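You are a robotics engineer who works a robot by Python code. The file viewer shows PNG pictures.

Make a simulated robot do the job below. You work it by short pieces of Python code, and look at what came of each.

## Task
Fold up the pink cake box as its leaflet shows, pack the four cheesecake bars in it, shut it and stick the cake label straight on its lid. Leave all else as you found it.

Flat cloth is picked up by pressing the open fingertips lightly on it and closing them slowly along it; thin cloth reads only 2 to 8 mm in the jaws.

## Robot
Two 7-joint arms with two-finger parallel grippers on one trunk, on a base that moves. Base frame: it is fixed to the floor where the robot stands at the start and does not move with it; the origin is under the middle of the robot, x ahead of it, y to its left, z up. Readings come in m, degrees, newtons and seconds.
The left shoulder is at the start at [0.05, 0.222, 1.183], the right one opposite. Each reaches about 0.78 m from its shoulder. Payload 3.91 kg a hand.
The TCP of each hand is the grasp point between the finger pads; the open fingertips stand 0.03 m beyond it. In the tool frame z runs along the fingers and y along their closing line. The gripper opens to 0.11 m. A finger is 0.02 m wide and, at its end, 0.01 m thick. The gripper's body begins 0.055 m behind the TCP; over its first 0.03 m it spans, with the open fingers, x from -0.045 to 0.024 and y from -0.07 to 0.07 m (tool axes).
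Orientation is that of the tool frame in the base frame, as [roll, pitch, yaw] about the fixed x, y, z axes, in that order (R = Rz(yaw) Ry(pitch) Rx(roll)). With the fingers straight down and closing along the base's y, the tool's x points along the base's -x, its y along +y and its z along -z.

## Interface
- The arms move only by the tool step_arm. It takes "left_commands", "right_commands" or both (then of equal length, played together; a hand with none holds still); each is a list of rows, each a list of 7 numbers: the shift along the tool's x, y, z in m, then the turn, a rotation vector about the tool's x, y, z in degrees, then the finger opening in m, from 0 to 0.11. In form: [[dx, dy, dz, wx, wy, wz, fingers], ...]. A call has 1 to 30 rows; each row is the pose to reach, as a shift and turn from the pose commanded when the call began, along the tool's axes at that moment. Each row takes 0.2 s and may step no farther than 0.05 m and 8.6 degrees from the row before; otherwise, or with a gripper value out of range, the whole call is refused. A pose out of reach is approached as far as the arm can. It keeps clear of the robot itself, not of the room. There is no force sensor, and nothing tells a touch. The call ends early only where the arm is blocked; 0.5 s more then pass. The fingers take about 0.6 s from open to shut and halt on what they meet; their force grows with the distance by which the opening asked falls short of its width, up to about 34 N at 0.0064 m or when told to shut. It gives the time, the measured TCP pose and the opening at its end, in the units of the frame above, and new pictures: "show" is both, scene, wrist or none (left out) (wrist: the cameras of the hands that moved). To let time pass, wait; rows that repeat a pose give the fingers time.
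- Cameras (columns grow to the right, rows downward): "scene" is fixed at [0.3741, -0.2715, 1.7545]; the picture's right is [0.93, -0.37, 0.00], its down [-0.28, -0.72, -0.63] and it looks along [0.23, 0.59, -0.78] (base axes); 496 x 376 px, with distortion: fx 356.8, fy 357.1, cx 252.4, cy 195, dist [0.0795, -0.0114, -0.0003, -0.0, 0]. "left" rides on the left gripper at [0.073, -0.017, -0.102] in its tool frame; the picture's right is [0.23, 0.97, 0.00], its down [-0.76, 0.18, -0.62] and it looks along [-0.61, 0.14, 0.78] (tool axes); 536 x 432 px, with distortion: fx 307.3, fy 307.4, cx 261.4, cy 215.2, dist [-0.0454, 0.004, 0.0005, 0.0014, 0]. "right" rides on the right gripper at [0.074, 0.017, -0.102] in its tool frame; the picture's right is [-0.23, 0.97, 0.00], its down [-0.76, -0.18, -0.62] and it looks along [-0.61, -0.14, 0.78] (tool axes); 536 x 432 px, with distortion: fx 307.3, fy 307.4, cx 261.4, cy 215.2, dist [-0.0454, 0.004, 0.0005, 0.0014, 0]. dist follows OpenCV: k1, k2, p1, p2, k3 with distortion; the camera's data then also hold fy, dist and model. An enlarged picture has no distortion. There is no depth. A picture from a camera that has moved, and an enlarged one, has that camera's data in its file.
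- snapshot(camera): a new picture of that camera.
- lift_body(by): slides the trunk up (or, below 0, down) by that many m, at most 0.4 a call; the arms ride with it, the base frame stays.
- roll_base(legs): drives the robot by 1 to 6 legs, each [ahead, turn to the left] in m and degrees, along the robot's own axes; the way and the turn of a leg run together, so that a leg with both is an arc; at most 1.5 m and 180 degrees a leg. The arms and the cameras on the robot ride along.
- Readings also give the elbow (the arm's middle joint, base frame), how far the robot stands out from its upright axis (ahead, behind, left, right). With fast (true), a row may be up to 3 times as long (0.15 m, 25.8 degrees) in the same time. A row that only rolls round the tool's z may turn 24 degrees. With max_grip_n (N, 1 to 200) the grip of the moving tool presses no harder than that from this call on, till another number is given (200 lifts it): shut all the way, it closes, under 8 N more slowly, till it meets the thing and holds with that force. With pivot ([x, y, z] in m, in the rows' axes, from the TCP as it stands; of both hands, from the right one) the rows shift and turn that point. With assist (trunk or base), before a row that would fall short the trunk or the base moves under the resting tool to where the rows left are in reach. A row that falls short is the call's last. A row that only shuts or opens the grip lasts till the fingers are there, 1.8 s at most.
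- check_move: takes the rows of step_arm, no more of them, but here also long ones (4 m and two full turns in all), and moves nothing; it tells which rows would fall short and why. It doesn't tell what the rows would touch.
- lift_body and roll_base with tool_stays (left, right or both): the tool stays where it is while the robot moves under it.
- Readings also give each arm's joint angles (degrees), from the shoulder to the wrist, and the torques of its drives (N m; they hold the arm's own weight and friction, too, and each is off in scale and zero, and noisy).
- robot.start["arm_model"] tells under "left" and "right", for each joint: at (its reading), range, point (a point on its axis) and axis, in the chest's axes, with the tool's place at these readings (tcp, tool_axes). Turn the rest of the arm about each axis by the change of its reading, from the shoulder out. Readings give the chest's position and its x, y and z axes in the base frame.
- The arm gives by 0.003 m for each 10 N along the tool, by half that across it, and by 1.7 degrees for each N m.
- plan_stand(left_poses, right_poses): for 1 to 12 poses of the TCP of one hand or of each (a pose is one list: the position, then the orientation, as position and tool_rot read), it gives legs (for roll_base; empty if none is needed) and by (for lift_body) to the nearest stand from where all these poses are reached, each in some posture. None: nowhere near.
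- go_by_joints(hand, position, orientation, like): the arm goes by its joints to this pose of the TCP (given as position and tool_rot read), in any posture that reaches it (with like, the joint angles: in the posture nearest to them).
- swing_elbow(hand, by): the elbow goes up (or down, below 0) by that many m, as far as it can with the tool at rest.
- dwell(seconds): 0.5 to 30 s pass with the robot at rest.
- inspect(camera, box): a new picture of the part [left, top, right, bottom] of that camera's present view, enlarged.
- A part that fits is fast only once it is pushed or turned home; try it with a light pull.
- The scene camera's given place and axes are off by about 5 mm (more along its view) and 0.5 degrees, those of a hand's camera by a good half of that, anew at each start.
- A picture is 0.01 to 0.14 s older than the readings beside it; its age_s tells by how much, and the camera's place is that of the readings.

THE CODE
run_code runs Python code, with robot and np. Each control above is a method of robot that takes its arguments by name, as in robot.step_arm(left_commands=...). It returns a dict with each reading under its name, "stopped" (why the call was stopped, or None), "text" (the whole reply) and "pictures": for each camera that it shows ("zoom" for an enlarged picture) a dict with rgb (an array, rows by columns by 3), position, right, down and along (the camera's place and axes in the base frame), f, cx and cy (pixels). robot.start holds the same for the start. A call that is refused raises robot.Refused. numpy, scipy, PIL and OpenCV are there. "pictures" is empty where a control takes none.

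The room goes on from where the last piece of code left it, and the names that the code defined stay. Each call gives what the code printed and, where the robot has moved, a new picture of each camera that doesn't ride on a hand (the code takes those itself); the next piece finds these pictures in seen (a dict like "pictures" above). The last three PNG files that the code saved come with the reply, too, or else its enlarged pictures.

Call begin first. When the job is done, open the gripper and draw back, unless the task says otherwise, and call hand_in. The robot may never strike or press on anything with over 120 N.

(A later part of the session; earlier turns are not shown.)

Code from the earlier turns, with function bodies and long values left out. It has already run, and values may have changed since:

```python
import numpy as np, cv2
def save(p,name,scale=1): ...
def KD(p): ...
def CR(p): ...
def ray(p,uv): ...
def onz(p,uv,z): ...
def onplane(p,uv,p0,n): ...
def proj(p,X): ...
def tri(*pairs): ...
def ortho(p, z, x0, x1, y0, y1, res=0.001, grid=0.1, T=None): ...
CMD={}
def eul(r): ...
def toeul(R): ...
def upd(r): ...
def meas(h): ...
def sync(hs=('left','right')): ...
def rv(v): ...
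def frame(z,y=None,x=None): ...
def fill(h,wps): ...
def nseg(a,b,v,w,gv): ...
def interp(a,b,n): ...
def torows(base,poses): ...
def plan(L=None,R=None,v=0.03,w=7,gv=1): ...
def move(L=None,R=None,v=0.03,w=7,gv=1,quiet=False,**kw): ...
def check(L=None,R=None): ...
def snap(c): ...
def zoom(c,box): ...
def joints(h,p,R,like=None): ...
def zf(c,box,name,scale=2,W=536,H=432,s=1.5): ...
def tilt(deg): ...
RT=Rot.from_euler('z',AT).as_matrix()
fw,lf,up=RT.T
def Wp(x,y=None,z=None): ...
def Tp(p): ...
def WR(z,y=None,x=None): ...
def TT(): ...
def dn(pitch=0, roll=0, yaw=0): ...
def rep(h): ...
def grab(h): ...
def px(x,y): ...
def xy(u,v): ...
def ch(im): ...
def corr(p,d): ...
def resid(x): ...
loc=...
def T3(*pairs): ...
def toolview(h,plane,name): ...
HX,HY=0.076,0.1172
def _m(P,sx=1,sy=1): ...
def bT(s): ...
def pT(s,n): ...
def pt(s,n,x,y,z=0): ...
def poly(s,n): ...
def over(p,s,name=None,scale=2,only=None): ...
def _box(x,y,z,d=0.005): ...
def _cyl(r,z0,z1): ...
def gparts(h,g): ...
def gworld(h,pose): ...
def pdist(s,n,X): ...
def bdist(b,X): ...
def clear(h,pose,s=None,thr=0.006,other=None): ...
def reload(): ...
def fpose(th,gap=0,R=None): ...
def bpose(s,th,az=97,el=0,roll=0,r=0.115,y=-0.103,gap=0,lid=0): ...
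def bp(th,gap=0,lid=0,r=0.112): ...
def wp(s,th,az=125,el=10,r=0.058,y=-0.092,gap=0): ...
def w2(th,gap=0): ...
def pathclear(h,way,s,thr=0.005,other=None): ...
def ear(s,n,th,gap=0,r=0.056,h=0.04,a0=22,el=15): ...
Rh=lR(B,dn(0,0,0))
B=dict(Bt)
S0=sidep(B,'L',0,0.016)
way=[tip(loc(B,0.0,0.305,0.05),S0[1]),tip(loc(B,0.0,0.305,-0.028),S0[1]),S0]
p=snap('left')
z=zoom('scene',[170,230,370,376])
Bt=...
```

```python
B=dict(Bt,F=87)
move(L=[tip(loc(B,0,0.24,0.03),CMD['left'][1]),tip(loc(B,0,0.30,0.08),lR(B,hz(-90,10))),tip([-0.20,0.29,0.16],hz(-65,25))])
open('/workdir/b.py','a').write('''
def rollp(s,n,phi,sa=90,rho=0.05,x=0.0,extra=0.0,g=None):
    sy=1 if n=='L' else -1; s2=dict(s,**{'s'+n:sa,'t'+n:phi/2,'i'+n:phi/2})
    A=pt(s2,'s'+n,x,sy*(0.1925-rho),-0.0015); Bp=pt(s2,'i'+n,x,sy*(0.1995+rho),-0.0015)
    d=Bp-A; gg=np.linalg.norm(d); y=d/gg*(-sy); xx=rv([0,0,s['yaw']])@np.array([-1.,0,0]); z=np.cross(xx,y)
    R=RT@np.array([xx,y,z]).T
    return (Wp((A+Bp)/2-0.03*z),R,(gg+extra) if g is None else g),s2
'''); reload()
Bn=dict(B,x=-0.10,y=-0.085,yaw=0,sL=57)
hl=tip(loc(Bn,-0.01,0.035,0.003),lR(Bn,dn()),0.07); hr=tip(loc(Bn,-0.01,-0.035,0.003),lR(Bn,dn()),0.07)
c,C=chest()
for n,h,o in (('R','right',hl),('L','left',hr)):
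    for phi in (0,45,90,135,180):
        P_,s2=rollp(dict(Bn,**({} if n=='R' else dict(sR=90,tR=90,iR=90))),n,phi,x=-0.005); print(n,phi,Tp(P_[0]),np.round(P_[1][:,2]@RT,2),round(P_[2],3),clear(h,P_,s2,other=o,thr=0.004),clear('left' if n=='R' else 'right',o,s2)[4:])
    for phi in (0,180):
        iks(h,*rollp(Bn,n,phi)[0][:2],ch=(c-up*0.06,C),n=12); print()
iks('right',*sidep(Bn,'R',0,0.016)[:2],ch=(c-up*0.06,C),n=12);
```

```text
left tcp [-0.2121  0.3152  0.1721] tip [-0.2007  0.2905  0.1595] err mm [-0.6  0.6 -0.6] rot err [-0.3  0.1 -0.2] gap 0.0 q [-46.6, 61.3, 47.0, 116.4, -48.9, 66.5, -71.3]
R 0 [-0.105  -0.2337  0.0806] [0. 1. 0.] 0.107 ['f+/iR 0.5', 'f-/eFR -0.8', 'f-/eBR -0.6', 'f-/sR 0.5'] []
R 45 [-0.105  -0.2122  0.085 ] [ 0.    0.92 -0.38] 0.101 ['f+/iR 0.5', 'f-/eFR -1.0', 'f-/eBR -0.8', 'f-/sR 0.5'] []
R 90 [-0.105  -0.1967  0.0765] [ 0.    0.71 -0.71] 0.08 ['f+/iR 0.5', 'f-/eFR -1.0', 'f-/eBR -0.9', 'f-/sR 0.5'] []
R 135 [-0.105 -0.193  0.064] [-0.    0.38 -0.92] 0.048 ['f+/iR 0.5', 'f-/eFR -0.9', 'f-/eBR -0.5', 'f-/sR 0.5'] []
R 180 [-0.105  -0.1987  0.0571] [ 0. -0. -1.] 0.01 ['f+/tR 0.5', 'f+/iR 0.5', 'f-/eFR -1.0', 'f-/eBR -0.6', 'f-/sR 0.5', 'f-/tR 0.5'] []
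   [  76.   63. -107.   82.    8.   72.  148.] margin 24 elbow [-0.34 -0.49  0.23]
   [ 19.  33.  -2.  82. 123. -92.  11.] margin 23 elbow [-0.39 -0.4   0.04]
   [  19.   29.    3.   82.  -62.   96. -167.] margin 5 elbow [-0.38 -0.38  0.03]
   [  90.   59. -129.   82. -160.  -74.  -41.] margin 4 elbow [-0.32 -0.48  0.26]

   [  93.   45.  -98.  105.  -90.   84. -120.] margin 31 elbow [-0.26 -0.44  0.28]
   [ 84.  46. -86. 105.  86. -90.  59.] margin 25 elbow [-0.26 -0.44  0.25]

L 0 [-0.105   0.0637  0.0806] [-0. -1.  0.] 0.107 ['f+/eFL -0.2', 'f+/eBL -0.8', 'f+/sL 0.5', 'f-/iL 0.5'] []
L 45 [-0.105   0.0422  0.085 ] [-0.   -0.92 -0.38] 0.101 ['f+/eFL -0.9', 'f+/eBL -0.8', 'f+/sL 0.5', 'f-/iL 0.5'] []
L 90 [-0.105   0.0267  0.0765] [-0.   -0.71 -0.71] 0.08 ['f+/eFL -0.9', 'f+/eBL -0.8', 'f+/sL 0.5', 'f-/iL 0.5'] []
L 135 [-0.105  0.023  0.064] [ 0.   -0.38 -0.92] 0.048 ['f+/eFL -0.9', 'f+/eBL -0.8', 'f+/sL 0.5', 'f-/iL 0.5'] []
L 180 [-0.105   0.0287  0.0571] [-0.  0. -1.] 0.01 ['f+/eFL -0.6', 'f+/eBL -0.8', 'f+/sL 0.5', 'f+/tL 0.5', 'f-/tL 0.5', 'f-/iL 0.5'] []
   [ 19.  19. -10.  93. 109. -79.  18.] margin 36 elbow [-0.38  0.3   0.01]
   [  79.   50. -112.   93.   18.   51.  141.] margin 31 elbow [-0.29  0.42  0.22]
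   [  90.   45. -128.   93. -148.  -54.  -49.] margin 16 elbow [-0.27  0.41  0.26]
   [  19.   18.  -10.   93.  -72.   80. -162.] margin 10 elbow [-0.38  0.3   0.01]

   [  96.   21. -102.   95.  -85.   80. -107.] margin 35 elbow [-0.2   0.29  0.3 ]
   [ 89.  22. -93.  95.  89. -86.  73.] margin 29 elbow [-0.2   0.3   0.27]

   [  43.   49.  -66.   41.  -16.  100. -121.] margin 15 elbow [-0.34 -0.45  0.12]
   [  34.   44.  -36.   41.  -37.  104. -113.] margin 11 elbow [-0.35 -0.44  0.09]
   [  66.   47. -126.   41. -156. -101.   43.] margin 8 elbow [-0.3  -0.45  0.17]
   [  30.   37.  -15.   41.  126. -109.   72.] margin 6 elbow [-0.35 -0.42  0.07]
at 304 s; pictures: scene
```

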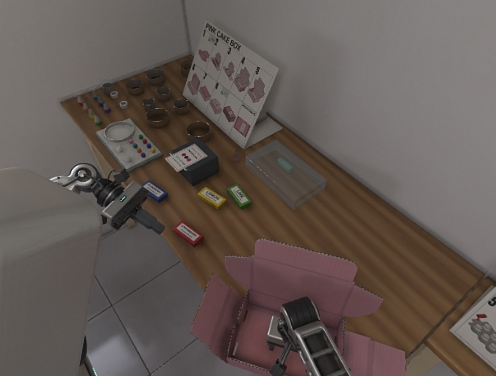

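```python
move(R=[tip(loc(B,-0.01,-0.02,0.03),Rh,0.08),tip(loc(B,-0.03,-0.02,0.10),Rh,0.04)])
Rg=lR(B,dn(0,0,-90))
way=[tip(loc(B,-0.078,-0.035,0.10),Rg,0.035)]
assert not pathclear('right',way,B)
move(R=way); resync('right')
p=snap('right'); z=zoom('scene',[170,230,420,376]); B=efit(B,[z,p],['x','y','yaw','F','sL']); over(p,B,'b.png',1.5)
move(R=[tip(loc(B,-0.077,-0.035,0.03),Rg,0.035)]); move(R=[(None,None,0.0)])
Bn=dict(B,x=-0.095,y=-0.085,yaw=-8)
g0=CMD['right']; way=[carry('right',B,mix(B,Bn,t),g0) for t in np.linspace(0.1,1,10)]
r=check(R=way); assert 'every row' in r['text']
move(R=way,v=0.008,w=4)
z=zoom('scene',[175,200,435,376]); p=snap('right'); Bt=efit(Bn,[z,p],['x','y','yaw','B','lid','sL'],rads=(0.012,0.008,0.004,0.002)); over(z,Bt,'a.png',1.8);
```

```text
right tcp [-0.1157 -0.102   0.131 ] tip [-0.1156 -0.1019  0.101 ] err mm [-1.2 -0.7  1. ] rot err [ 0.1 -0.2  0.2] gap 0.0407 q [91.4, 30.5, -93.4, 103.5, -89.6, 87.0, -142.4]
right tcp [-0.1453 -0.1416  0.1313] tip [-0.1452 -0.1415  0.1013] err mm [-0.6 -0.2  1.3] rot err [ 0.2 -0.1 -0.1] gap 0.0356 q [93.0, 39.8, -94.6, 113.8, -89.1, 86.5, -51.5]
{'x': -0.1015, 'y': -0.0674, 'yaw': 35.6, 'F': 86.0, 'sL': 56.5} n 1156 med 0.55
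right tcp [-0.1435 -0.141   0.0583] tip [-0.1434 -0.1409  0.0283] err mm [ 0.3 -0.3 -1.7] rot err [ 0.2 -0.1  0.1] gap 0.0356 q [85.1, 38.7, -99.3, 111.5, -98.4, 79.9, -51.7]
right tcp [-0.1432 -0.1407  0.0581] tip [-0.1434 -0.1408  0.0281] err mm [ 0.5  0.  -1.9] rot err [-0.2  0.3 -0.1] gap 0.0029 q [85.1, 38.3, -99.3, 111.1, -98.1, 80.2, -51.7]
every row is in reach
right tcp [-0.1754 -0.1092  0.0589] tip [-0.1753 -0.1093  0.0289] err mm [ 0.7 -0.3 -1.1] rot err [-0.1 -0.1  0.2] gap 0.0023 q [82.9, 34.3, -97.6, 116.0, -100.6, 82.3, 0.8]
{'x': -0.0946, 'y': -0.0845, 'yaw': -7.7, 'B': 87.5, 'lid': -2.9, 'sL': 55.8} n 933 med 0.56
at 315 s; pictures: scene, b.png, a.png
```

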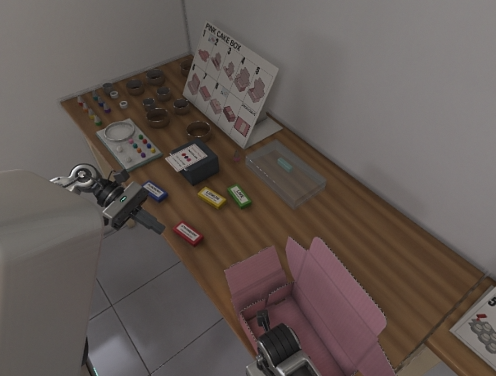

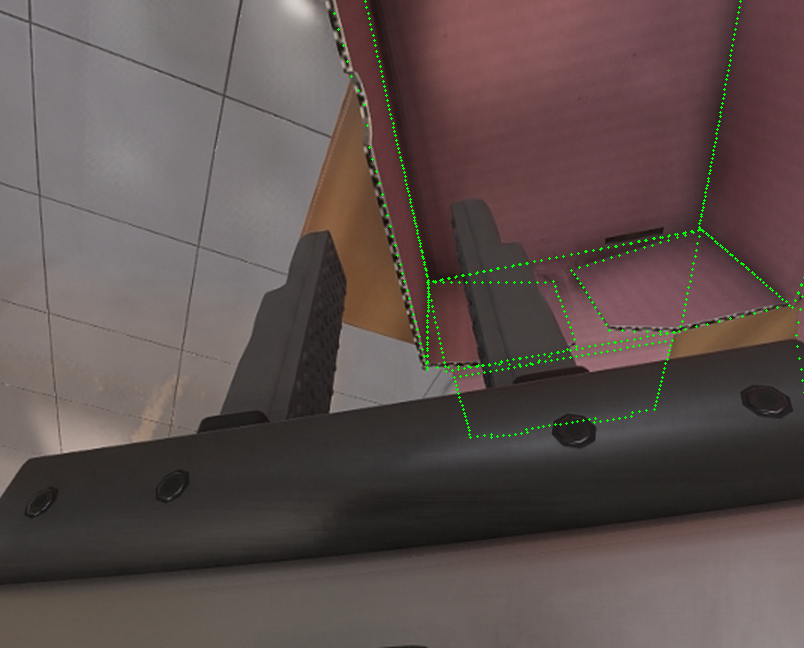

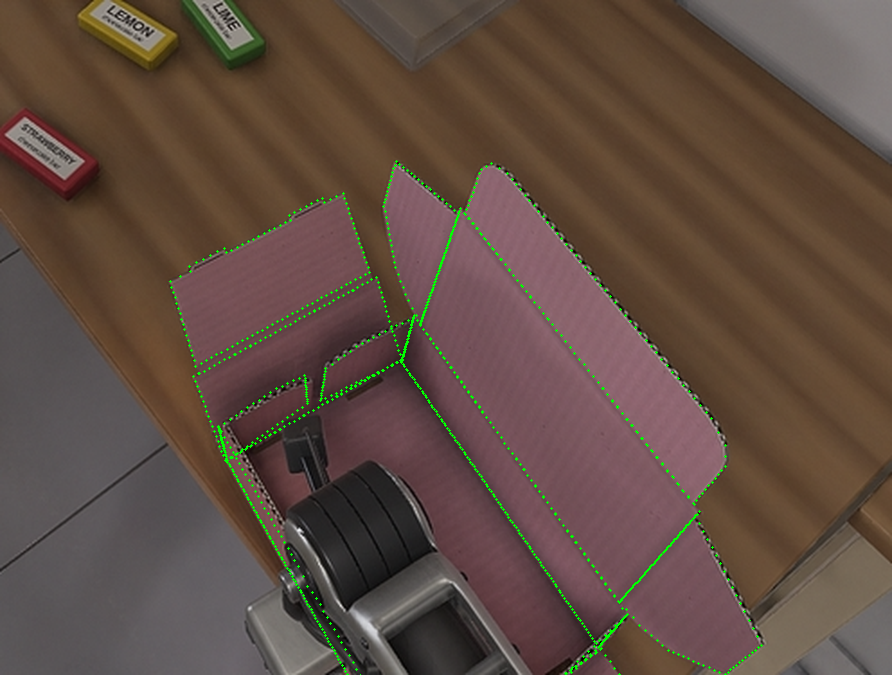

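```python
B=dict(Bt,F=87)
move(R=[(None,None,0.03)]); pr=tippos('right')
move(R=[tip([pr[0],pr[1],0.13],CMD['right'][1]),tip([-0.20,-0.25,0.19],dn(0,0,-60),0.0),tip([-0.16,-0.42,0.21],dn(0,0,-20),0.0)],L=[tip([-0.19,0.33,0.22],CMD['left'][1])])
upd(robot.lift_body(by=-0.06)); sync()
Q=tip([-0.20,0.33,0.17],dn(0,0,-8)); o=iks('left',Q[0],Q[1],n=15)
Rs=rollp(B,'R',0)[0][1]
Q2=tip([-0.14,-0.38,0.12],Rs); o=iks('right',Q2[0],Q2[1],n=15)
```

```text
right tcp [-0.1754 -0.109   0.0589] tip [-0.1754 -0.1091  0.0289] err mm [ 0.7 -0.1 -1.1] rot err [-0.1 -0.1  0.2] gap 0.0303 q [82.9, 34.3, -97.6, 116.0, -100.6, 82.3, 0.9]
left tcp [-0.2017  0.3555  0.2317] tip [-0.1903  0.3308  0.2192] err mm [-0.2  0.9 -1. ] rot err [-0.3 -0.  -0.1] gap 0.0 q [-43.3, 65.2, 55.7, 109.0, -44.7, 76.2, -66.6]
right tcp [-0.1594 -0.4189  0.2393] tip [-0.1594 -0.419   0.2093] err mm [ 0.6  1.1 -0.7] rot err [-0.1  0.1 -0.2] gap 0.0 q [94.8, 79.7, -76.8, 105.7, -84.2, 107.1, -132.7]
   [ -6. 116.  17. 119. 117. -86.  25.] margin 25 elbow [-0.45  0.47  0.4 ]
   [ -11.  111.   24.  119.  -66.   90. -153.] margin 19 elbow [-0.45  0.48  0.38]
   [-27. 104.  45. 119. 109. -99.  30.] margin 16 elbow [-0.43  0.49  0.34]
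   [ 110.   80.  -87.  119.  -75.  108. -147.] margin 7 elbow [-0.42  0.49  0.3 ]
   [155. -19. 137. 119.  36.  60. 115.] margin 4 elbow [-0.35  0.12  0.52]
   [ 72.  81. -99.  71.   5.  93. 154.] margin 18 elbow [-0.42 -0.53  0.25]
   [  12.   51.   13.   71.  137. -105.    9.] margin 10 elbow [-0.43 -0.47  0.09]
   [ -60.  120.   -2.   71. -142. -102.  -50.] margin 6 elbow [-0.34 -0.5   0.33]
   [  14.   46.   19.   71.  -49.  109. -168.] margin 4 elbow [-0.42 -0.46  0.08]
at 322 s; pictures: scene
```

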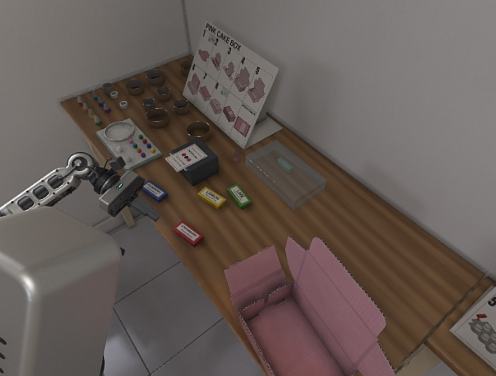

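```python
open('/workdir/b.py','a').write('''
def jsim(h,q1,s,thr=0.04):
    c,C=chest(); q0=np.array(ST[h+'_joint angles']); T=[]
    for t in np.linspace(0,1,13):
        P,R=fk(h,q0+(np.array(q1)-q0)*t); po=(c+C@P,C@R,CMD[h][2]); T.append(Tp(po[0]+0.03*po[1][:,2]))
        cl=clear(h,po,s,thr=thr)
        if cl: print('  t',round(t,2),cl)
    T=np.array(T); print('  tip range',T.min(0),T.max(0))
'''); reload()
Q=tip([-0.18,0.27,0.17],dn(0,0,-8)); qL,e=ik('left',Q[0],Q[1],[105,65,-90,119,105,-103,40]); print(qL,e); jsim('left',qL,B)
Q2=tip([-0.19,-0.40,0.12],Rs); qR,e=ik('right',Q2[0],Q2[1],[12,51,13,71,137,-105,9]); print(qR,e); jsim('right',qR,B)
```

```text
[ 109.1366   68.7969  -87.1841  118.3945  106.2968 -104.6523   43.7846] 1.3377099337066195e-05
  tip range [-0.189   0.2289  0.1611] [0.0457 0.3298 0.3721]
[  -2.3941   53.064    23.4643   76.0902  141.3537 -107.4218    7.6574] 0.00010255508467296591
  tip range [-0.1901 -0.4965  0.0682] [ 0.1078 -0.224   0.4179]
at 322 s; pictures: none, as the robot has not moved
```

```python
joints('left',Q[0],Q[1],like=qL)
move(R=[tip([-0.28,-0.56,0.17],dn(0,0,-45))])
Q2=tip([-0.30,-0.52,0.13],lR(dict(yaw=-30),Rs)); qR,e=ik('right',Q2[0],Q2[1],[-2,53,23,76,141,-100,8],center=0.3); print(qR,e); jsim('right',qR,B,thr=0.12)
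```

```text
left tcp [-0.1798  0.2704  0.2002] tip [-0.1796  0.2703  0.1702] err mm [0. 0. 0.] rot err [0. 0. 0.] gap 0.0 q [103.9, 68.6, -81.4, 118.7, 105.0, -106.0, 44.5]
right tcp [-0.282  -0.5607  0.199 ] tip [-0.2819 -0.5607  0.169 ] err mm [-2.  -0.7 -1. ] rot err [ 0.  -0.1  0.3] gap 0.0 q [96.5, 105.1, -72.2, 102.3, -86.3, 113.7, -137.4]
[ -28.1472   41.3409   68.0251   77.65    136.4577 -108.9976   13.0552] 8.036758054723565e-07
  tip range [-0.3   -0.633  0.103] [ 0.0294 -0.3462  0.5122]
at 329 s; pictures: scene
```

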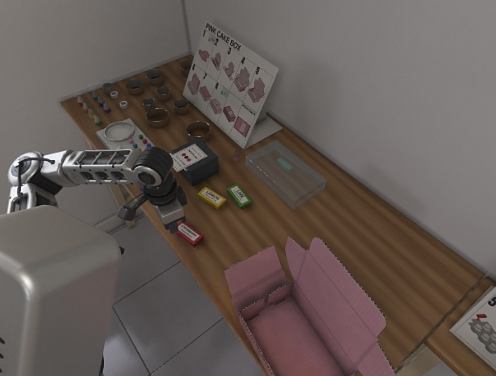

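```python
joints('right',Q2[0],Q2[1],like=qR)
Rh=lR(B,dn())
way=[tip([-0.20,0.05,0.18],Rh,0.07),tip(loc(B,-0.012,0.035,0.15),Rh,0.07),tip(loc(B,-0.012,0.035,0.02),Rh,0.07)]
print(pathclear('left',way,B,thr=0.012)); check(L=way)
def side2(s,n,th,gap=0,x=-0.005):
    sy=1 if n=='L' else -1; r=np.interp(th,[0,20,45],[0.10,0.088,0.06])
    R_=lR(s,dn(0,-sy*np.interp(th,[0,45,90],[90,90,85]),0))
    return push(dict(s,**{'s'+n:th}),'s'+n,(x,sy*(HY+r)),R_,gap=gap)
S0=side2(B,'R',0,0.016)
wr=[tip(loc(B,-0.06,-0.305,0.08),S0[1]),tip(loc(B,-0.03,-0.30,-0.028),S0[1]),S0]
print(pathclear('right',wr,B,thr=0.006))
check(R=wr+[side2(B,'R',t) for t in (0,20,45,70,90)]+[rollp(B,'R',f)[0] for f in (0,45,90,135,180)])
for th in (0,10,20,30,45,60,90): print(th,clear('right',side2(B,'R',th),dict(B,sR=th)))
```

```text
right tcp [-0.3175 -0.544   0.1306] tip [-0.2992 -0.5202  0.1305] err mm [0. 0. 0.] rot err [0. 0. 0.] gap 0.0 q [-58.6, 51.7, 61.4, 78.4, 161.1, -96.5, -6.6]
0
every row is in reach
0
every row is in reach
0 ['f+/iR -0.9']
10 ['f+/iR 0.2']
20 ['f+/iR 0.2']
30 ['f+/sR 5.5', 'f+/tR 0.2', 'f+/iR 0.2']
45 ['f+/sR 0.2', 'f+/tR 5.5']
60 ['f+/sR 0.2', 'f+/tR 5.1', 'f-/sR 5.7']
90 ['f+/eFR -0.6', 'f+/eBR 1.4', 'f+/sR 0.2', 'f+/tR 4.0', 'f-/eFR -0.6', 'f-/eBR 0.9', 'f-/sR 1.1']
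at 338 s; pictures: scene
```

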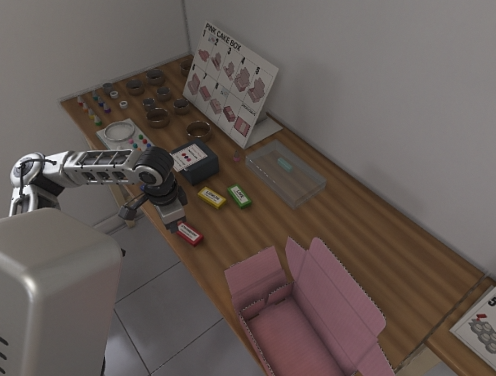

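```python
move(L=way); resync('left')
move(L=[tip(loc(B,-0.012,0.035,0.006),Rh,0.07),tip(loc(B,-0.012,0.035,-0.0035),Rh,0.07)],v=0.006)
move(R=wr[:1]); resync('right')
p=snap('right'); z=zoom('scene',[205,220,425,376]); q=snap('left'); B=efit(B,[z,p,q],['x','y','yaw']); over(p,B,'a.png',1.5)
move(R=[wr[1],side2(B,'R',0,0.016)])
move(R=[side2(B,'R',t) for t in (0,5,10,15,20,25,30,37,45,52,60)],v=0.012)
p=snap('right'); z=zoom('scene',[205,220,425,376]); q=snap('left'); Bt=efit(dict(B,sR=56),[z,p,q],['x','y','yaw','sR','B','F','lid']); over(p,Bt,'b.png',1.5); over(q,Bt,'c.png',1.5);
```

```text
left tcp [-0.1028 -0.0489  0.0488] tip [-0.1029 -0.0488  0.0188] err mm [-1.  -0.6 -1.2] rot err [0.1 0.2 0.3] gap 0.0702 q [91.4, 7.0, -98.0, 83.7, 92.4, -82.5, 68.8]
left tcp [-0.1019 -0.0474  0.0332] tip [-0.102  -0.0474  0.0032] err mm [-0.1  0.8  6.7] rot err [0.  0.1 0.2] gap 0.0695 q [89.6, 6.9, -98.8, 83.2, 90.8, -81.2, 68.6]
right tcp [-0.1997 -0.4087  0.0798] tip [-0.1957 -0.379   0.0799] err mm [-0.9 -0.2 -0.2] rot err [ 0.1 -0.4 -0.1] gap 0.0 q [-10.5, 59.6, 11.9, 77.1, 149.9, -99.3, -6.9]
{'x': -0.0954, 'y': -0.0845, 'yaw': -7.8} n 1524 med 0.62
right tcp [-0.1353 -0.3292 -0.0268] tip [-0.1313 -0.2994 -0.0267] err mm [-1.6 -0.4 -0.9] rot err [0.1 0.3 0.1] gap 0.0 q [10.9, 43.0, -7.6, 62.3, 133.8, -95.8, -14.0]
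right tcp [-0.125  -0.2655  0.0506] tip [-0.121  -0.2358  0.0497] err mm [ 0.  -0.4 -0.7] rot err [-0.1  0.4  0.1] gap 0.0 q [7.4, 46.5, -6.8, 87.1, 134.8, -79.6, 1.3]
{'x': -0.0946, 'y': -0.0843, 'yaw': -7.6, 'sR': 55.0, 'B': 86.7, 'F': 85.2, 'lid': -2.4} n 821 med 0.45
at 352 s; pictures: scene, a.png, b.png, c.png
```

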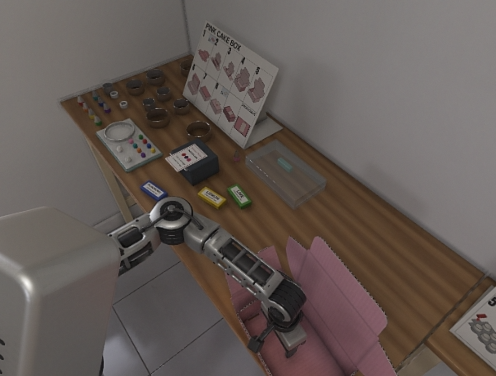

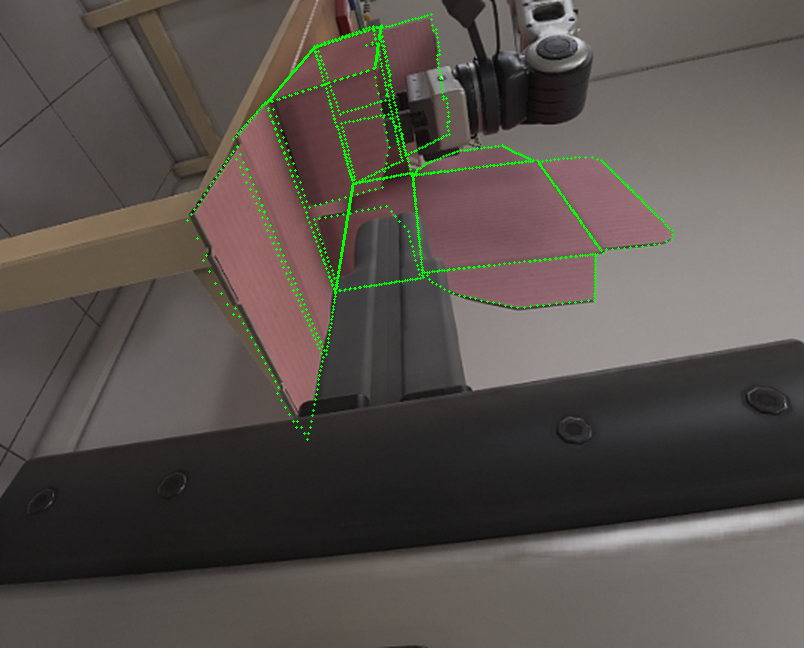

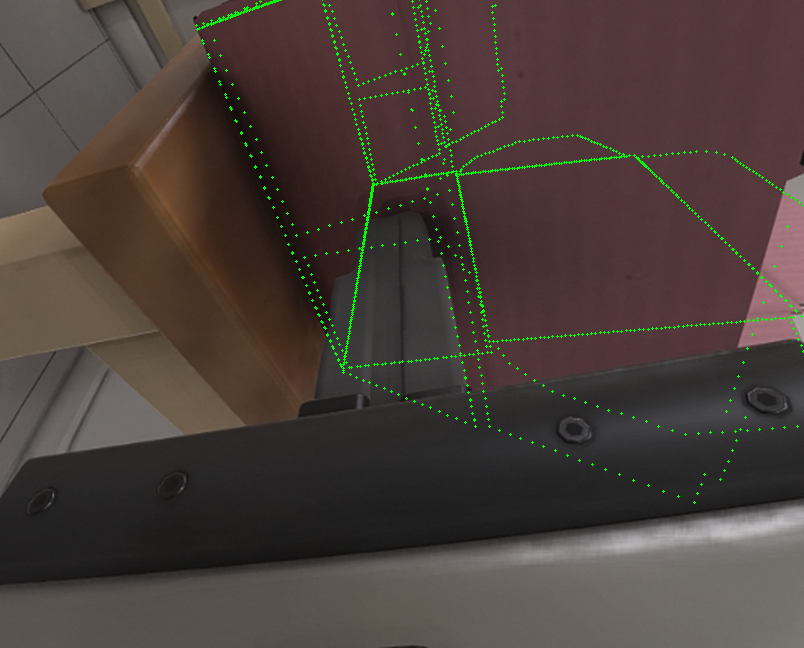

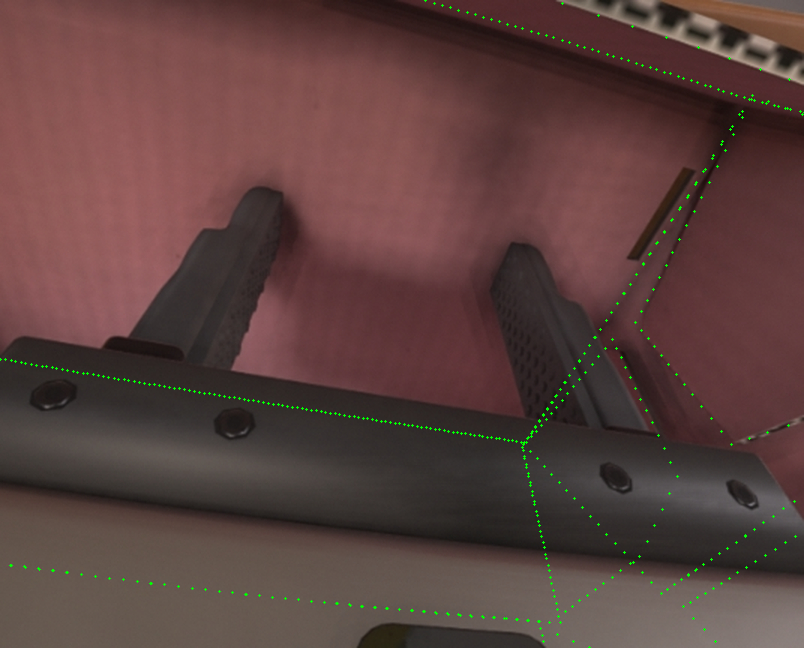

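```python
B.update({k:Bt[k] for k in ('x','y','yaw','B','F','lid')})
move(R=[side2(B,'R',t) for t in (70,80,86,91)],v=0.005); rest(0.5)
p=snap('right'); z=zoom('scene',[230,256,390,376]); Bt=efit(dict(B,sR=89,eFR=90,eBR=90),[z,p],['x','y','yaw','sR','B','F','lid']); over(z,Bt,'a.png',1.5)
B.update({k:Bt[k] for k in ('x','y','yaw','B','F','lid')}); B.update(eFR=88,eBR=88)
P_,_=rollp(B,'R',0,sa=78,x=-0.005)
move(R=[side2(B,'R',75),(P_[0]-0.012*P_[1][:,2],P_[1],0.0)],v=0.01)
move(R=[(P_[0]-0.012*P_[1][:,2],P_[1],P_[2])])
move(R=[rollp(B,'R',0,sa=a,x=-0.005)[0] for a in (78,84,90)],v=0.006)
p=snap('right'); over(p,dict(B,sR=90),'b.png',1.5);
```

```text
right tcp [-0.1195 -0.2307  0.0627] tip [-0.1155 -0.2011  0.0601] err mm [-0.4 -0.5 -1.7] rot err [ 0.1  0.5 -0.1] gap 0.0 q [9.8, 46.3, -9.7, 93.4, 130.5, -73.7, 7.2]
{'x': -0.096, 'y': -0.0851, 'yaw': -8.0, 'sR': 91.9, 'B': 85.5, 'F': 85.7, 'lid': -1.3} n 566 med 0.32
right tcp [-0.1255 -0.2603  0.0693] tip [-0.1213 -0.2312  0.0755] err mm [-0.2 -1.4 -0.5] rot err [ 0.   0.1 -0.2] gap 0.0 q [6.5, 40.3, -4.0, 84.8, 142.6, -82.2, -1.7]
right tcp [-0.1259 -0.2603  0.0702] tip [-0.1217 -0.2313  0.0764] err mm [-0.7 -1.5  0.4] rot err [-0.1  0.2 -0.2] gap 0.1072 q [6.4, 40.4, -3.9, 85.0, 142.7, -82.1, -1.4]
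right tcp [-0.1226 -0.2328  0.0797] tip [-0.1185 -0.2031  0.0795] err mm [-1.2 -1.1 -0.9] rot err [-0.3  0.2 -0. ] gap 0.1077 q [8.7, 46.1, -8.4, 94.0, 135.0, -73.2, 6.0]
at 358 s; pictures: scene, a.png, b.png
```

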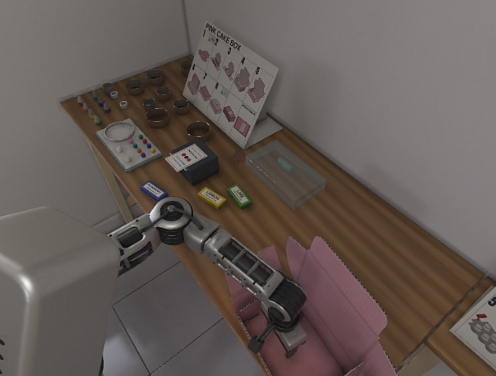

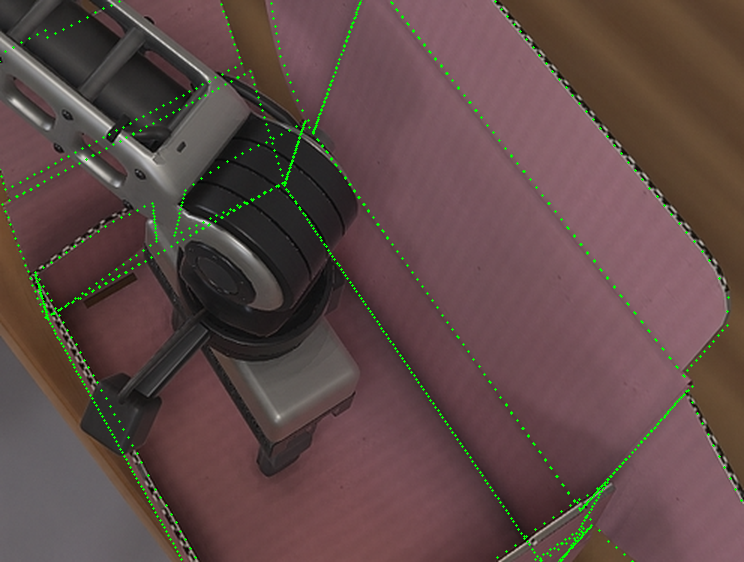

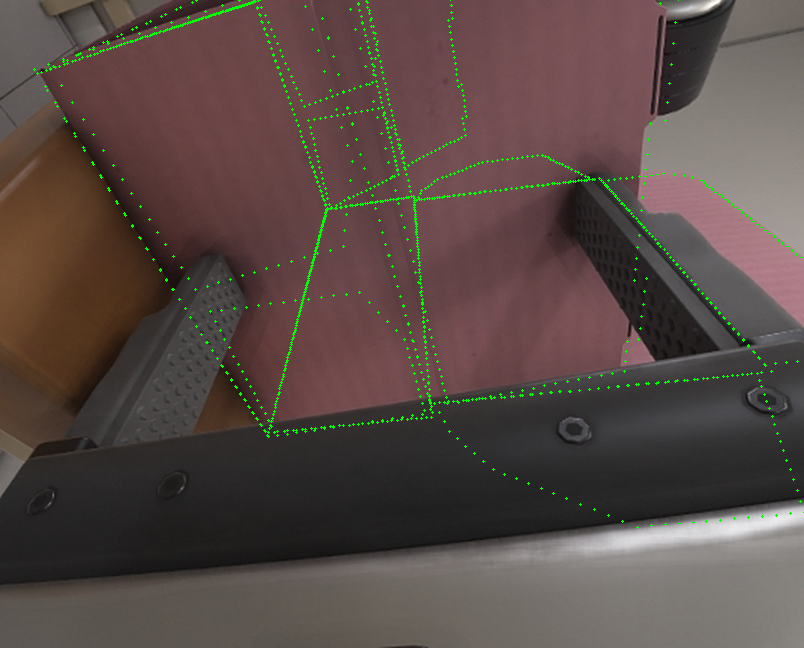

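```python
g107=CMD['right'][2]
seq=[rollp(B,'R',f,sa=90,x=-0.005,g=g107)[0] for f in (8,16,24)]+[rollp(B,'R',f,sa=90,x=-0.005)[0] for f in (36,50,62,72,82,91,100)]
print([round(s_[2],4) for s_ in seq])
move(R=seq,v=0.05,w=8.5)
p=snap('right'); z=zoom('scene',[230,256,390,376]); q=snap('left'); Bt=efit(dict(B,sR=90,tR=50,iR=50),[z,p,q],['x','y','yaw','sR','tR','iR','B','F','lid']); over(z,Bt,'a.png',1.5); over(p,Bt,'b.png',1.5); save(p,'c.png',1.5)
```

```text
[np.float64(0.107), np.float64(0.107), np.float64(0.107), np.float64(0.103), np.float64(0.0989), np.float64(0.0943), np.float64(0.0897), np.float64(0.0844), np.float64(0.0792), np.float64(0.0736)]
right tcp [-0.1163 -0.1927  0.0741] tip [-0.1136 -0.1735  0.0512] err mm [-0.2  0.5  0.4] rot err [ 0.2 -0.1 -0. ] gap 0.074 q [38.6, 54.8, -34.4, 111.0, 94.2, -77.5, 48.2]
{'x': -0.0936, 'y': -0.0842, 'yaw': -7.6, 'sR': 90.3, 'tR': 150.0, 'iR': -64.3, 'B': 87.3, 'F': 84.8, 'lid': -3.1} n 884 med 0.43
at 361 s; pictures: scene, a.png, b.png, c.png
```

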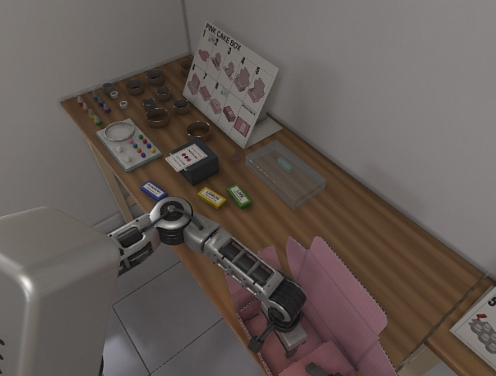

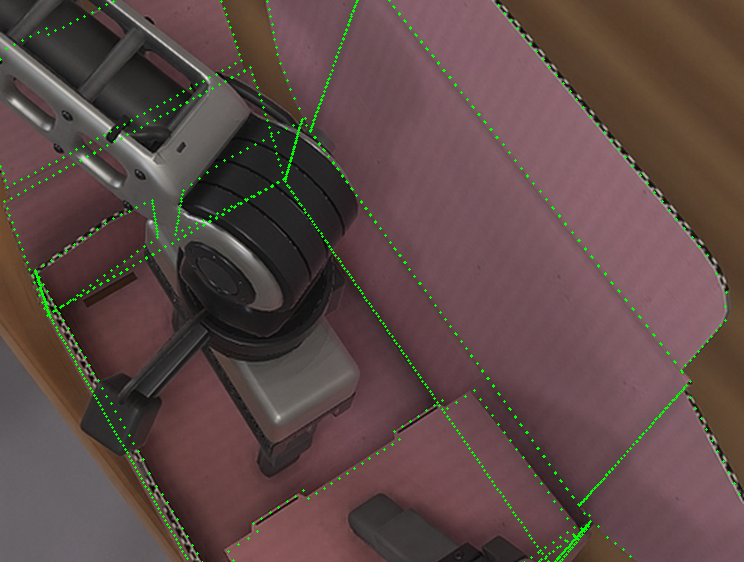

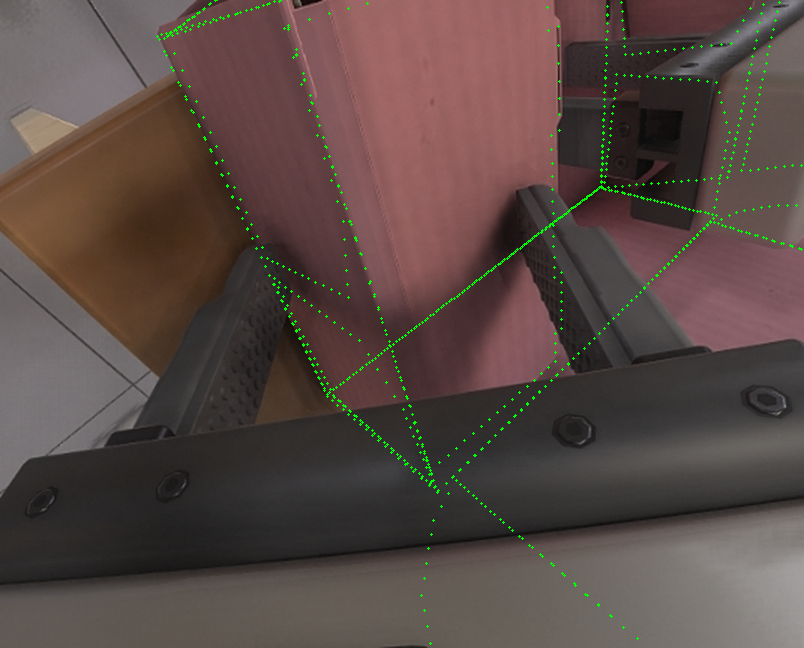

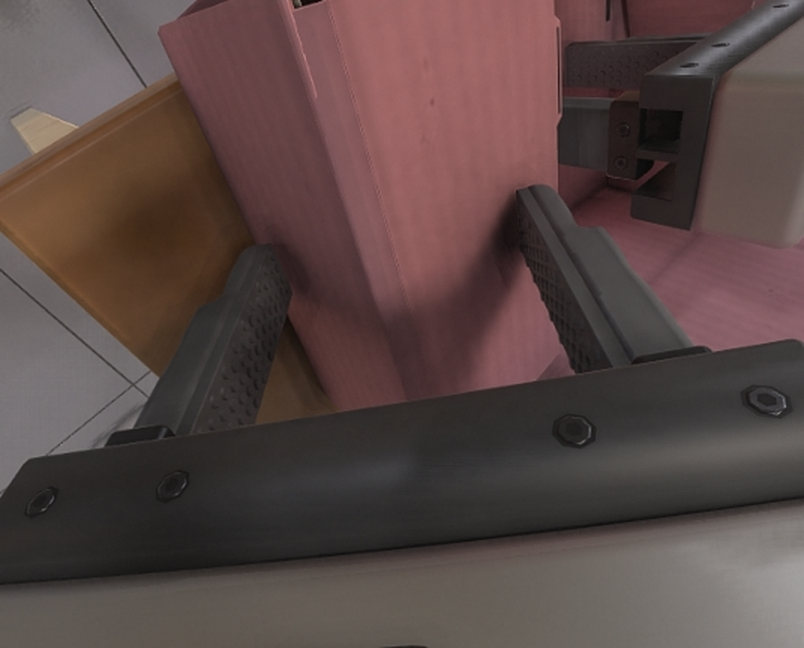

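```python
Bt=efit(dict(B,sR=90,tR=50,iR=48),[z,p,q],['x','y','yaw','sR','iR','B','F','lid'])
B.update({k:Bt[k] for k in ('x','y','yaw','B','F','lid')})
seq=[rollp(B,'R',f,sa=90,x=-0.005)[0] for f in (108,116,124,132,140,148,155)]
move(R=seq,v=0.05,w=8.5)
p=snap('right'); z=zoom('scene',[230,256,390,376]); q=snap('left'); Bt=efit(dict(B,sR=90,tR=77,iR=75),[z,p,q],['x','y','yaw','sR','iR','B','F','lid']); save(z,'a.png',1.5); over(p,Bt,'b.png',1.5); save(p,'c.png',1.5)
```

```text
{'x': -0.095, 'y': -0.084, 'yaw': -7.9, 'sR': 89.9, 'iR': 45.1, 'B': 86.2, 'F': 85.8, 'lid': -2.0} n 851 med 0.42
right tcp [-0.115  -0.191   0.0595] tip [-0.1145 -0.1846  0.0302] err mm [-0.1  1.1 -0.3] rot err [-0.   0.6  0.3] gap 0.0324 q [54.4, 45.2, -49.6, 110.1, 77.3, -99.3, 62.2]
{'x': -0.0948, 'y': -0.083, 'yaw': -7.8, 'sR': 88.9, 'iR': 75.8, 'B': 86.1, 'F': 88.1, 'lid': -1.9} n 708 med 0.32
at 363 s; pictures: scene, a.png, b.png, c.png
```

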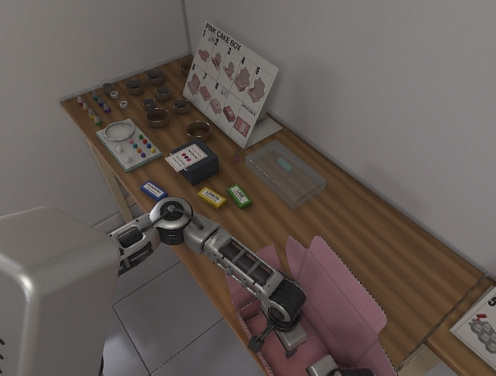

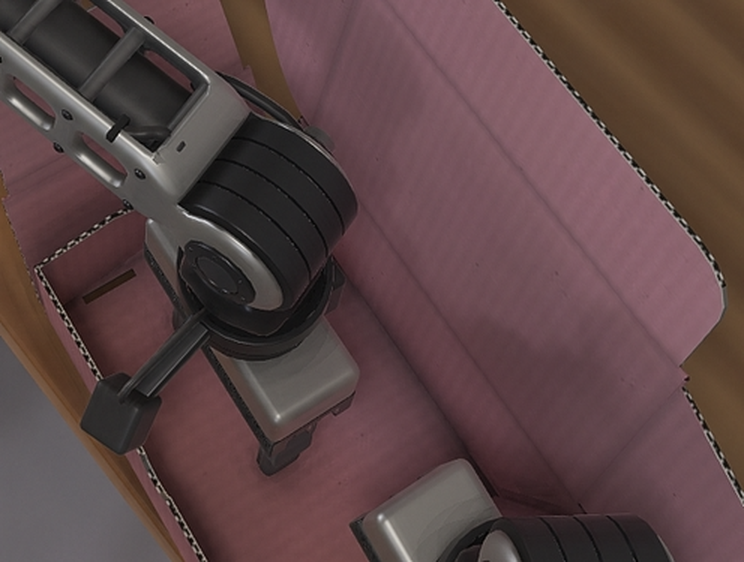

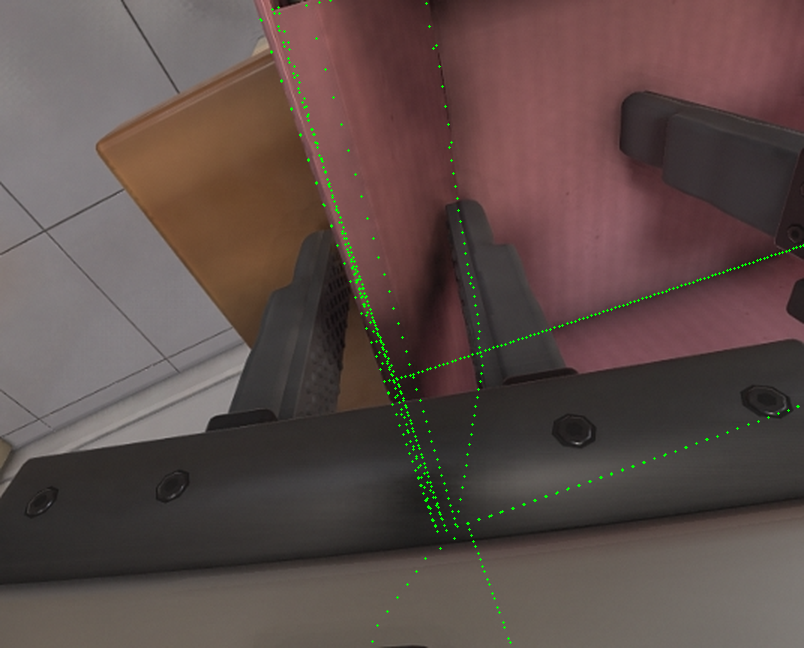

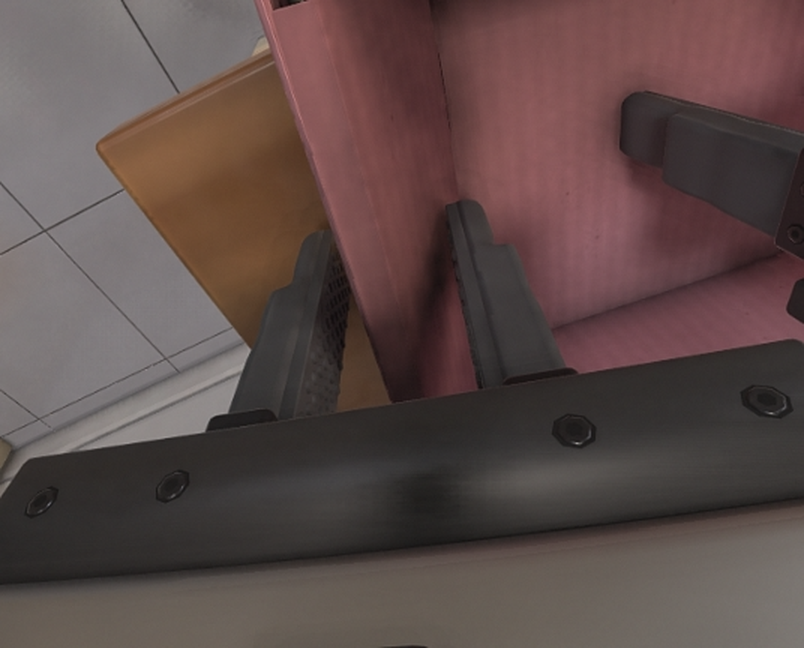

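```python
B.update({k:Bt[k] for k in ('x','y','yaw','B','F','lid')})
move(R=[rollp(B,'R',f,sa=90,x=-0.005)[0] for f in (161,167)],v=0.05,w=8.5)
p=snap('right'); save(p,'a.png',1.5)
move(R=[rollp(B,'R',f,sa=90,x=-0.005)[0] for f in (173,180)],v=0.05,w=8.5); rest(); rep('right')
p=snap('right'); save(p,'b.png',1.5)
```

```text
right tcp [-0.1152 -0.1915  0.0595] tip [-0.1148 -0.188   0.0297] err mm [-0.3  1.4  1.4] rot err [0.1 0.1 0.3] gap 0.0231 q [58.3, 43.5, -54.1, 109.6, 75.5, -102.9, 64.5]
right tcp [-0.1146 -0.1921  0.0603] tip [-0.1145 -0.1911  0.0303] err mm [0.6 2.9 3.2] rot err [ 1.9 -0.3  0.1] gap 0.022 q [63.1, 42.6, -60.0, 108.8, 75.4, -104.5, 67.0]
right tcp [-0.1146 -0.1922  0.0603] tip [-0.1145 -0.1912  0.0303] err mm [0.6 2.8 3.2] rot err [ 1.9 -0.3  0.1] gap 0.0219 q [63.1, 42.6, -60.0, 108.8, 75.3, -104.5, 67.0]
at 365 s; pictures: scene, a.png, b.png
```

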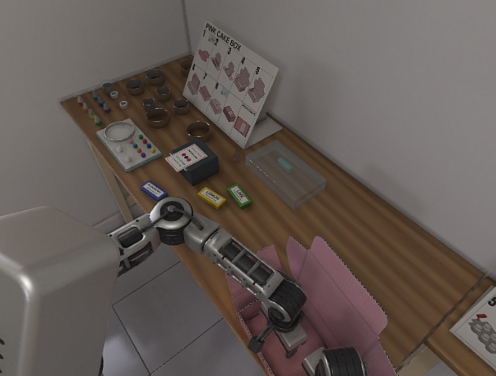

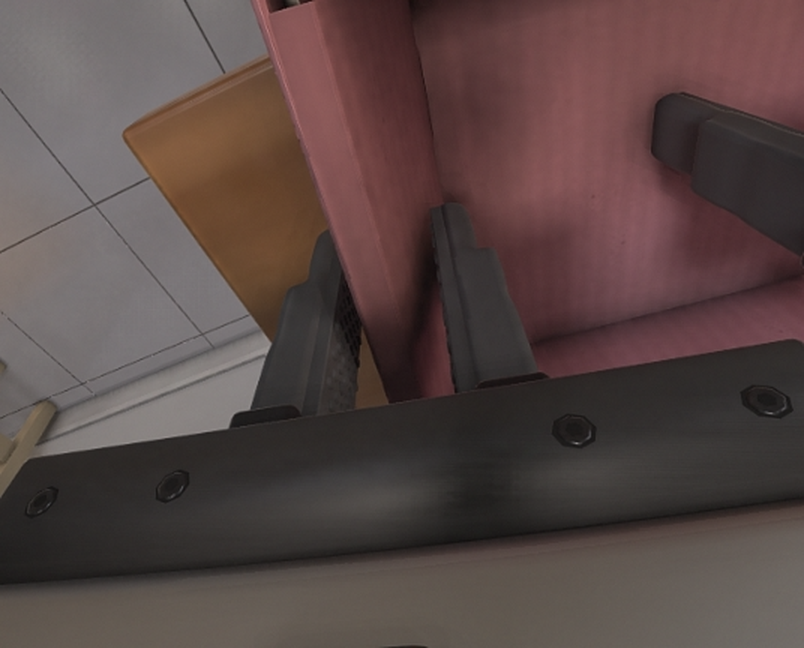

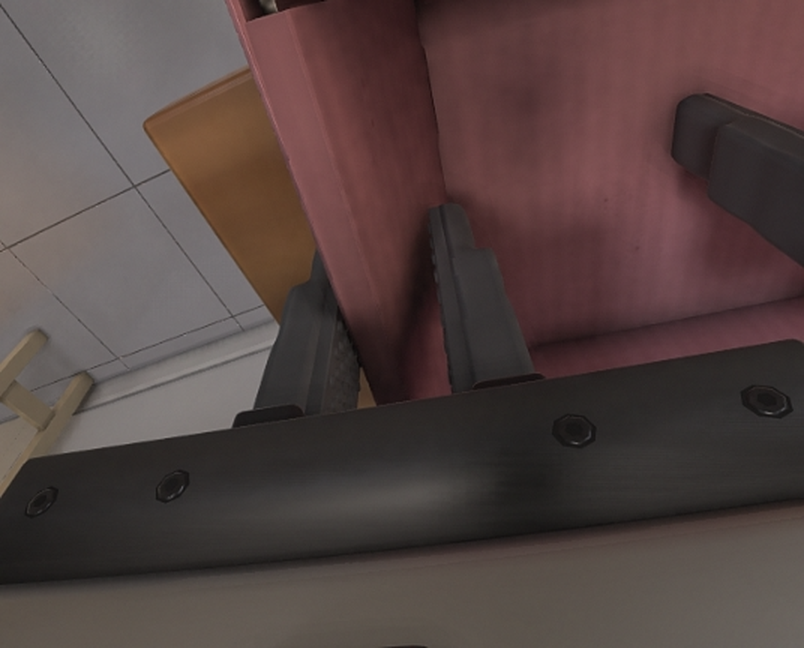

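```python
def clampp(s,n,g,z,tilt=0,x=-0.005,uo=0.0015):
    # outer pad's tip on the outer face of side wall n; tilt>0: fingers point inward (inner finger higher)
    sy=1 if n=='L' else -1; R_=lR(s,dn(0,-sy*tilt,0))
    return tip(loc(s,x,sy*(HY+uo),z),R_,g,off=(0,sy*(g if g>0.011 else 0.011)/2,0.03))
move(R=[clampp(B,'R',0.028,0.028,4,uo=0.002)])
p=snap('right'); z=zoom('scene',[230,256,390,376]); q=snap('left'); Bt=efit(dict(B,sR=90,tR=80,iR=78),[z,p,q],['x','y','yaw','sR','iR','B','F','lid'])
B.update({k:Bt[k] for k in ('x','y','yaw','B','F','lid')})
move(R=[clampp(B,'R',0.036,0.028,4),clampp(B,'R',0.036,0.012,4)],v=0.008)
for g in (0.030,0.025,0.020,0.015,0.010):
    move(R=[clampp(B,'R',g,0.012,4)]); 
p=snap('right'); save(p,'b.png',1.5)
```

```text
right tcp [-0.1141 -0.1886  0.057 ] tip [-0.114  -0.1866  0.0271] err mm [ 0.2  0.1 -1.9] rot err [-0.3  0.3 -0.2] gap 0.0285 q [62.3, 42.8, -59.2, 108.7, 75.9, -103.2, 66.5]
{'x': -0.0945, 'y': -0.0846, 'yaw': -8.0, 'sR': 90.1, 'iR': 77.5, 'B': 87.3, 'F': 87.9, 'lid': -3.6} n 670 med 0.49
right tcp [-0.1151 -0.1862  0.0437] tip [-0.1149 -0.1841  0.0138] err mm [-1.4 -0.4  0.5] rot err [ 0.  -0.   0.2] gap 0.0358 q [61.5, 43.1, -61.3, 108.7, 74.6, -100.3, 66.6]
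right tcp [-0.1133 -0.1884  0.0421] tip [-0.1132 -0.1861  0.0122] err mm [ 0.9  0.3 -0.9] rot err [0.5 0.3 0.1] gap 0.0337 q [61.2, 43.7, -61.0, 108.5, 74.9, -100.0, 65.9]
right tcp [-0.1144 -0.189   0.0414] tip [-0.1143 -0.1867  0.0115] err mm [ 0.1  2.2 -1.4] rot err [0.4 0.4 0.2] gap 0.026 q [61.1, 43.8, -61.0, 108.5, 75.0, -100.0, 65.8]
right tcp [-0.1146 -0.1932  0.0429] tip [-0.1144 -0.1906  0.013 ] err mm [0.2 0.4 0.3] rot err [0.9 0.2 0.3] gap 0.021 q [60.8, 44.5, -60.6, 108.8, 75.2, -99.4, 65.2]
right tcp [-0.1151 -0.1956  0.0424] tip [-0.1148 -0.1932  0.0125] err mm [ 0.1  0.5 -0.1] rot err [ 0.6  0.  -0. ] gap 0.0162 q [60.7, 45.0, -60.5, 109.2, 75.1, -99.5, 65.3]
right tcp [-0.1149 -0.1952  0.0428] tip [-0.1147 -0.1929  0.0129] err mm [0.6 2.9 0.5] rot err [0.4 0.1 0.1] gap 0.0133 q [60.8, 45.0, -60.6, 109.1, 75.1, -99.7, 65.2]
at 370 s; pictures: scene, b.png
```

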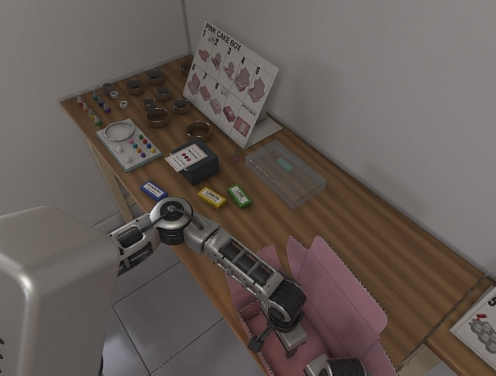

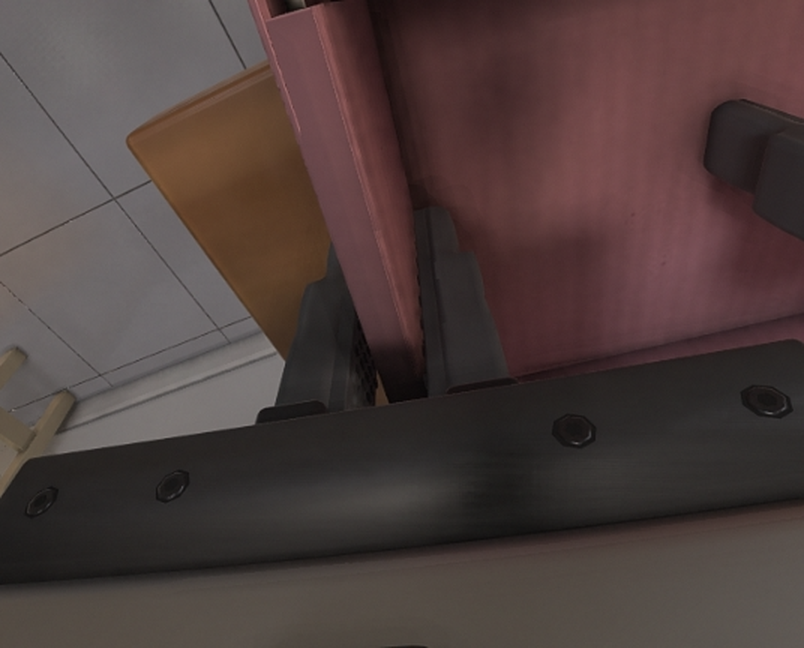

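```python
move(R=[clampp(B,'R',0.017,0.012,0)]); 
move(R=[clampp(B,'R',0.011,0.012,0)]); 
move(R=[clampp(B,'R',0.006,0.012,0)]); 
move(R=[clampp(B,'R',0.0,0.012,0)]); rest(); rep('right')
p=snap('right'); save(p,'b.png',1.5)
```

```text
right tcp [-0.1146 -0.193   0.0409] tip [-0.1146 -0.1929  0.0109] err mm [ 0.2  0.  -1.1] rot err [ 0.2  0.2 -0.1] gap 0.0173 q [62.3, 42.5, -62.7, 108.1, 73.2, -103.1, 66.9]
right tcp [-0.1141 -0.1946  0.0409] tip [-0.1141 -0.1944  0.0109] err mm [ 1.1  1.4 -1.1] rot err [0.4 0.  0.1] gap 0.0125 q [62.2, 42.9, -62.5, 108.3, 73.3, -102.9, 66.6]
right tcp [-0.1155 -0.1964  0.0417] tip [-0.1156 -0.1964  0.0117] err mm [-0.4 -0.4 -0.3] rot err [ 0.   0.2 -0. ] gap 0.0088 q [62.3, 42.9, -62.6, 108.2, 73.3, -103.2, 66.7]
right tcp [-0.1155 -0.1964  0.0417] tip [-0.1157 -0.1964  0.0117] err mm [-0.4 -0.4 -0.3] rot err [-0.1  0.2 -0. ] gap 0.0088 q [62.3, 42.9, -62.6, 108.2, 73.3, -103.3, 66.7]
right tcp [-0.1155 -0.1964  0.0417] tip [-0.1157 -0.1964  0.0117] err mm [-0.4 -0.4 -0.3] rot err [-0.1  0.2 -0. ] gap 0.0088 q [62.3, 42.9, -62.6, 108.2, 73.3, -103.3, 66.7]
at 373 s; pictures: scene, b.png
```

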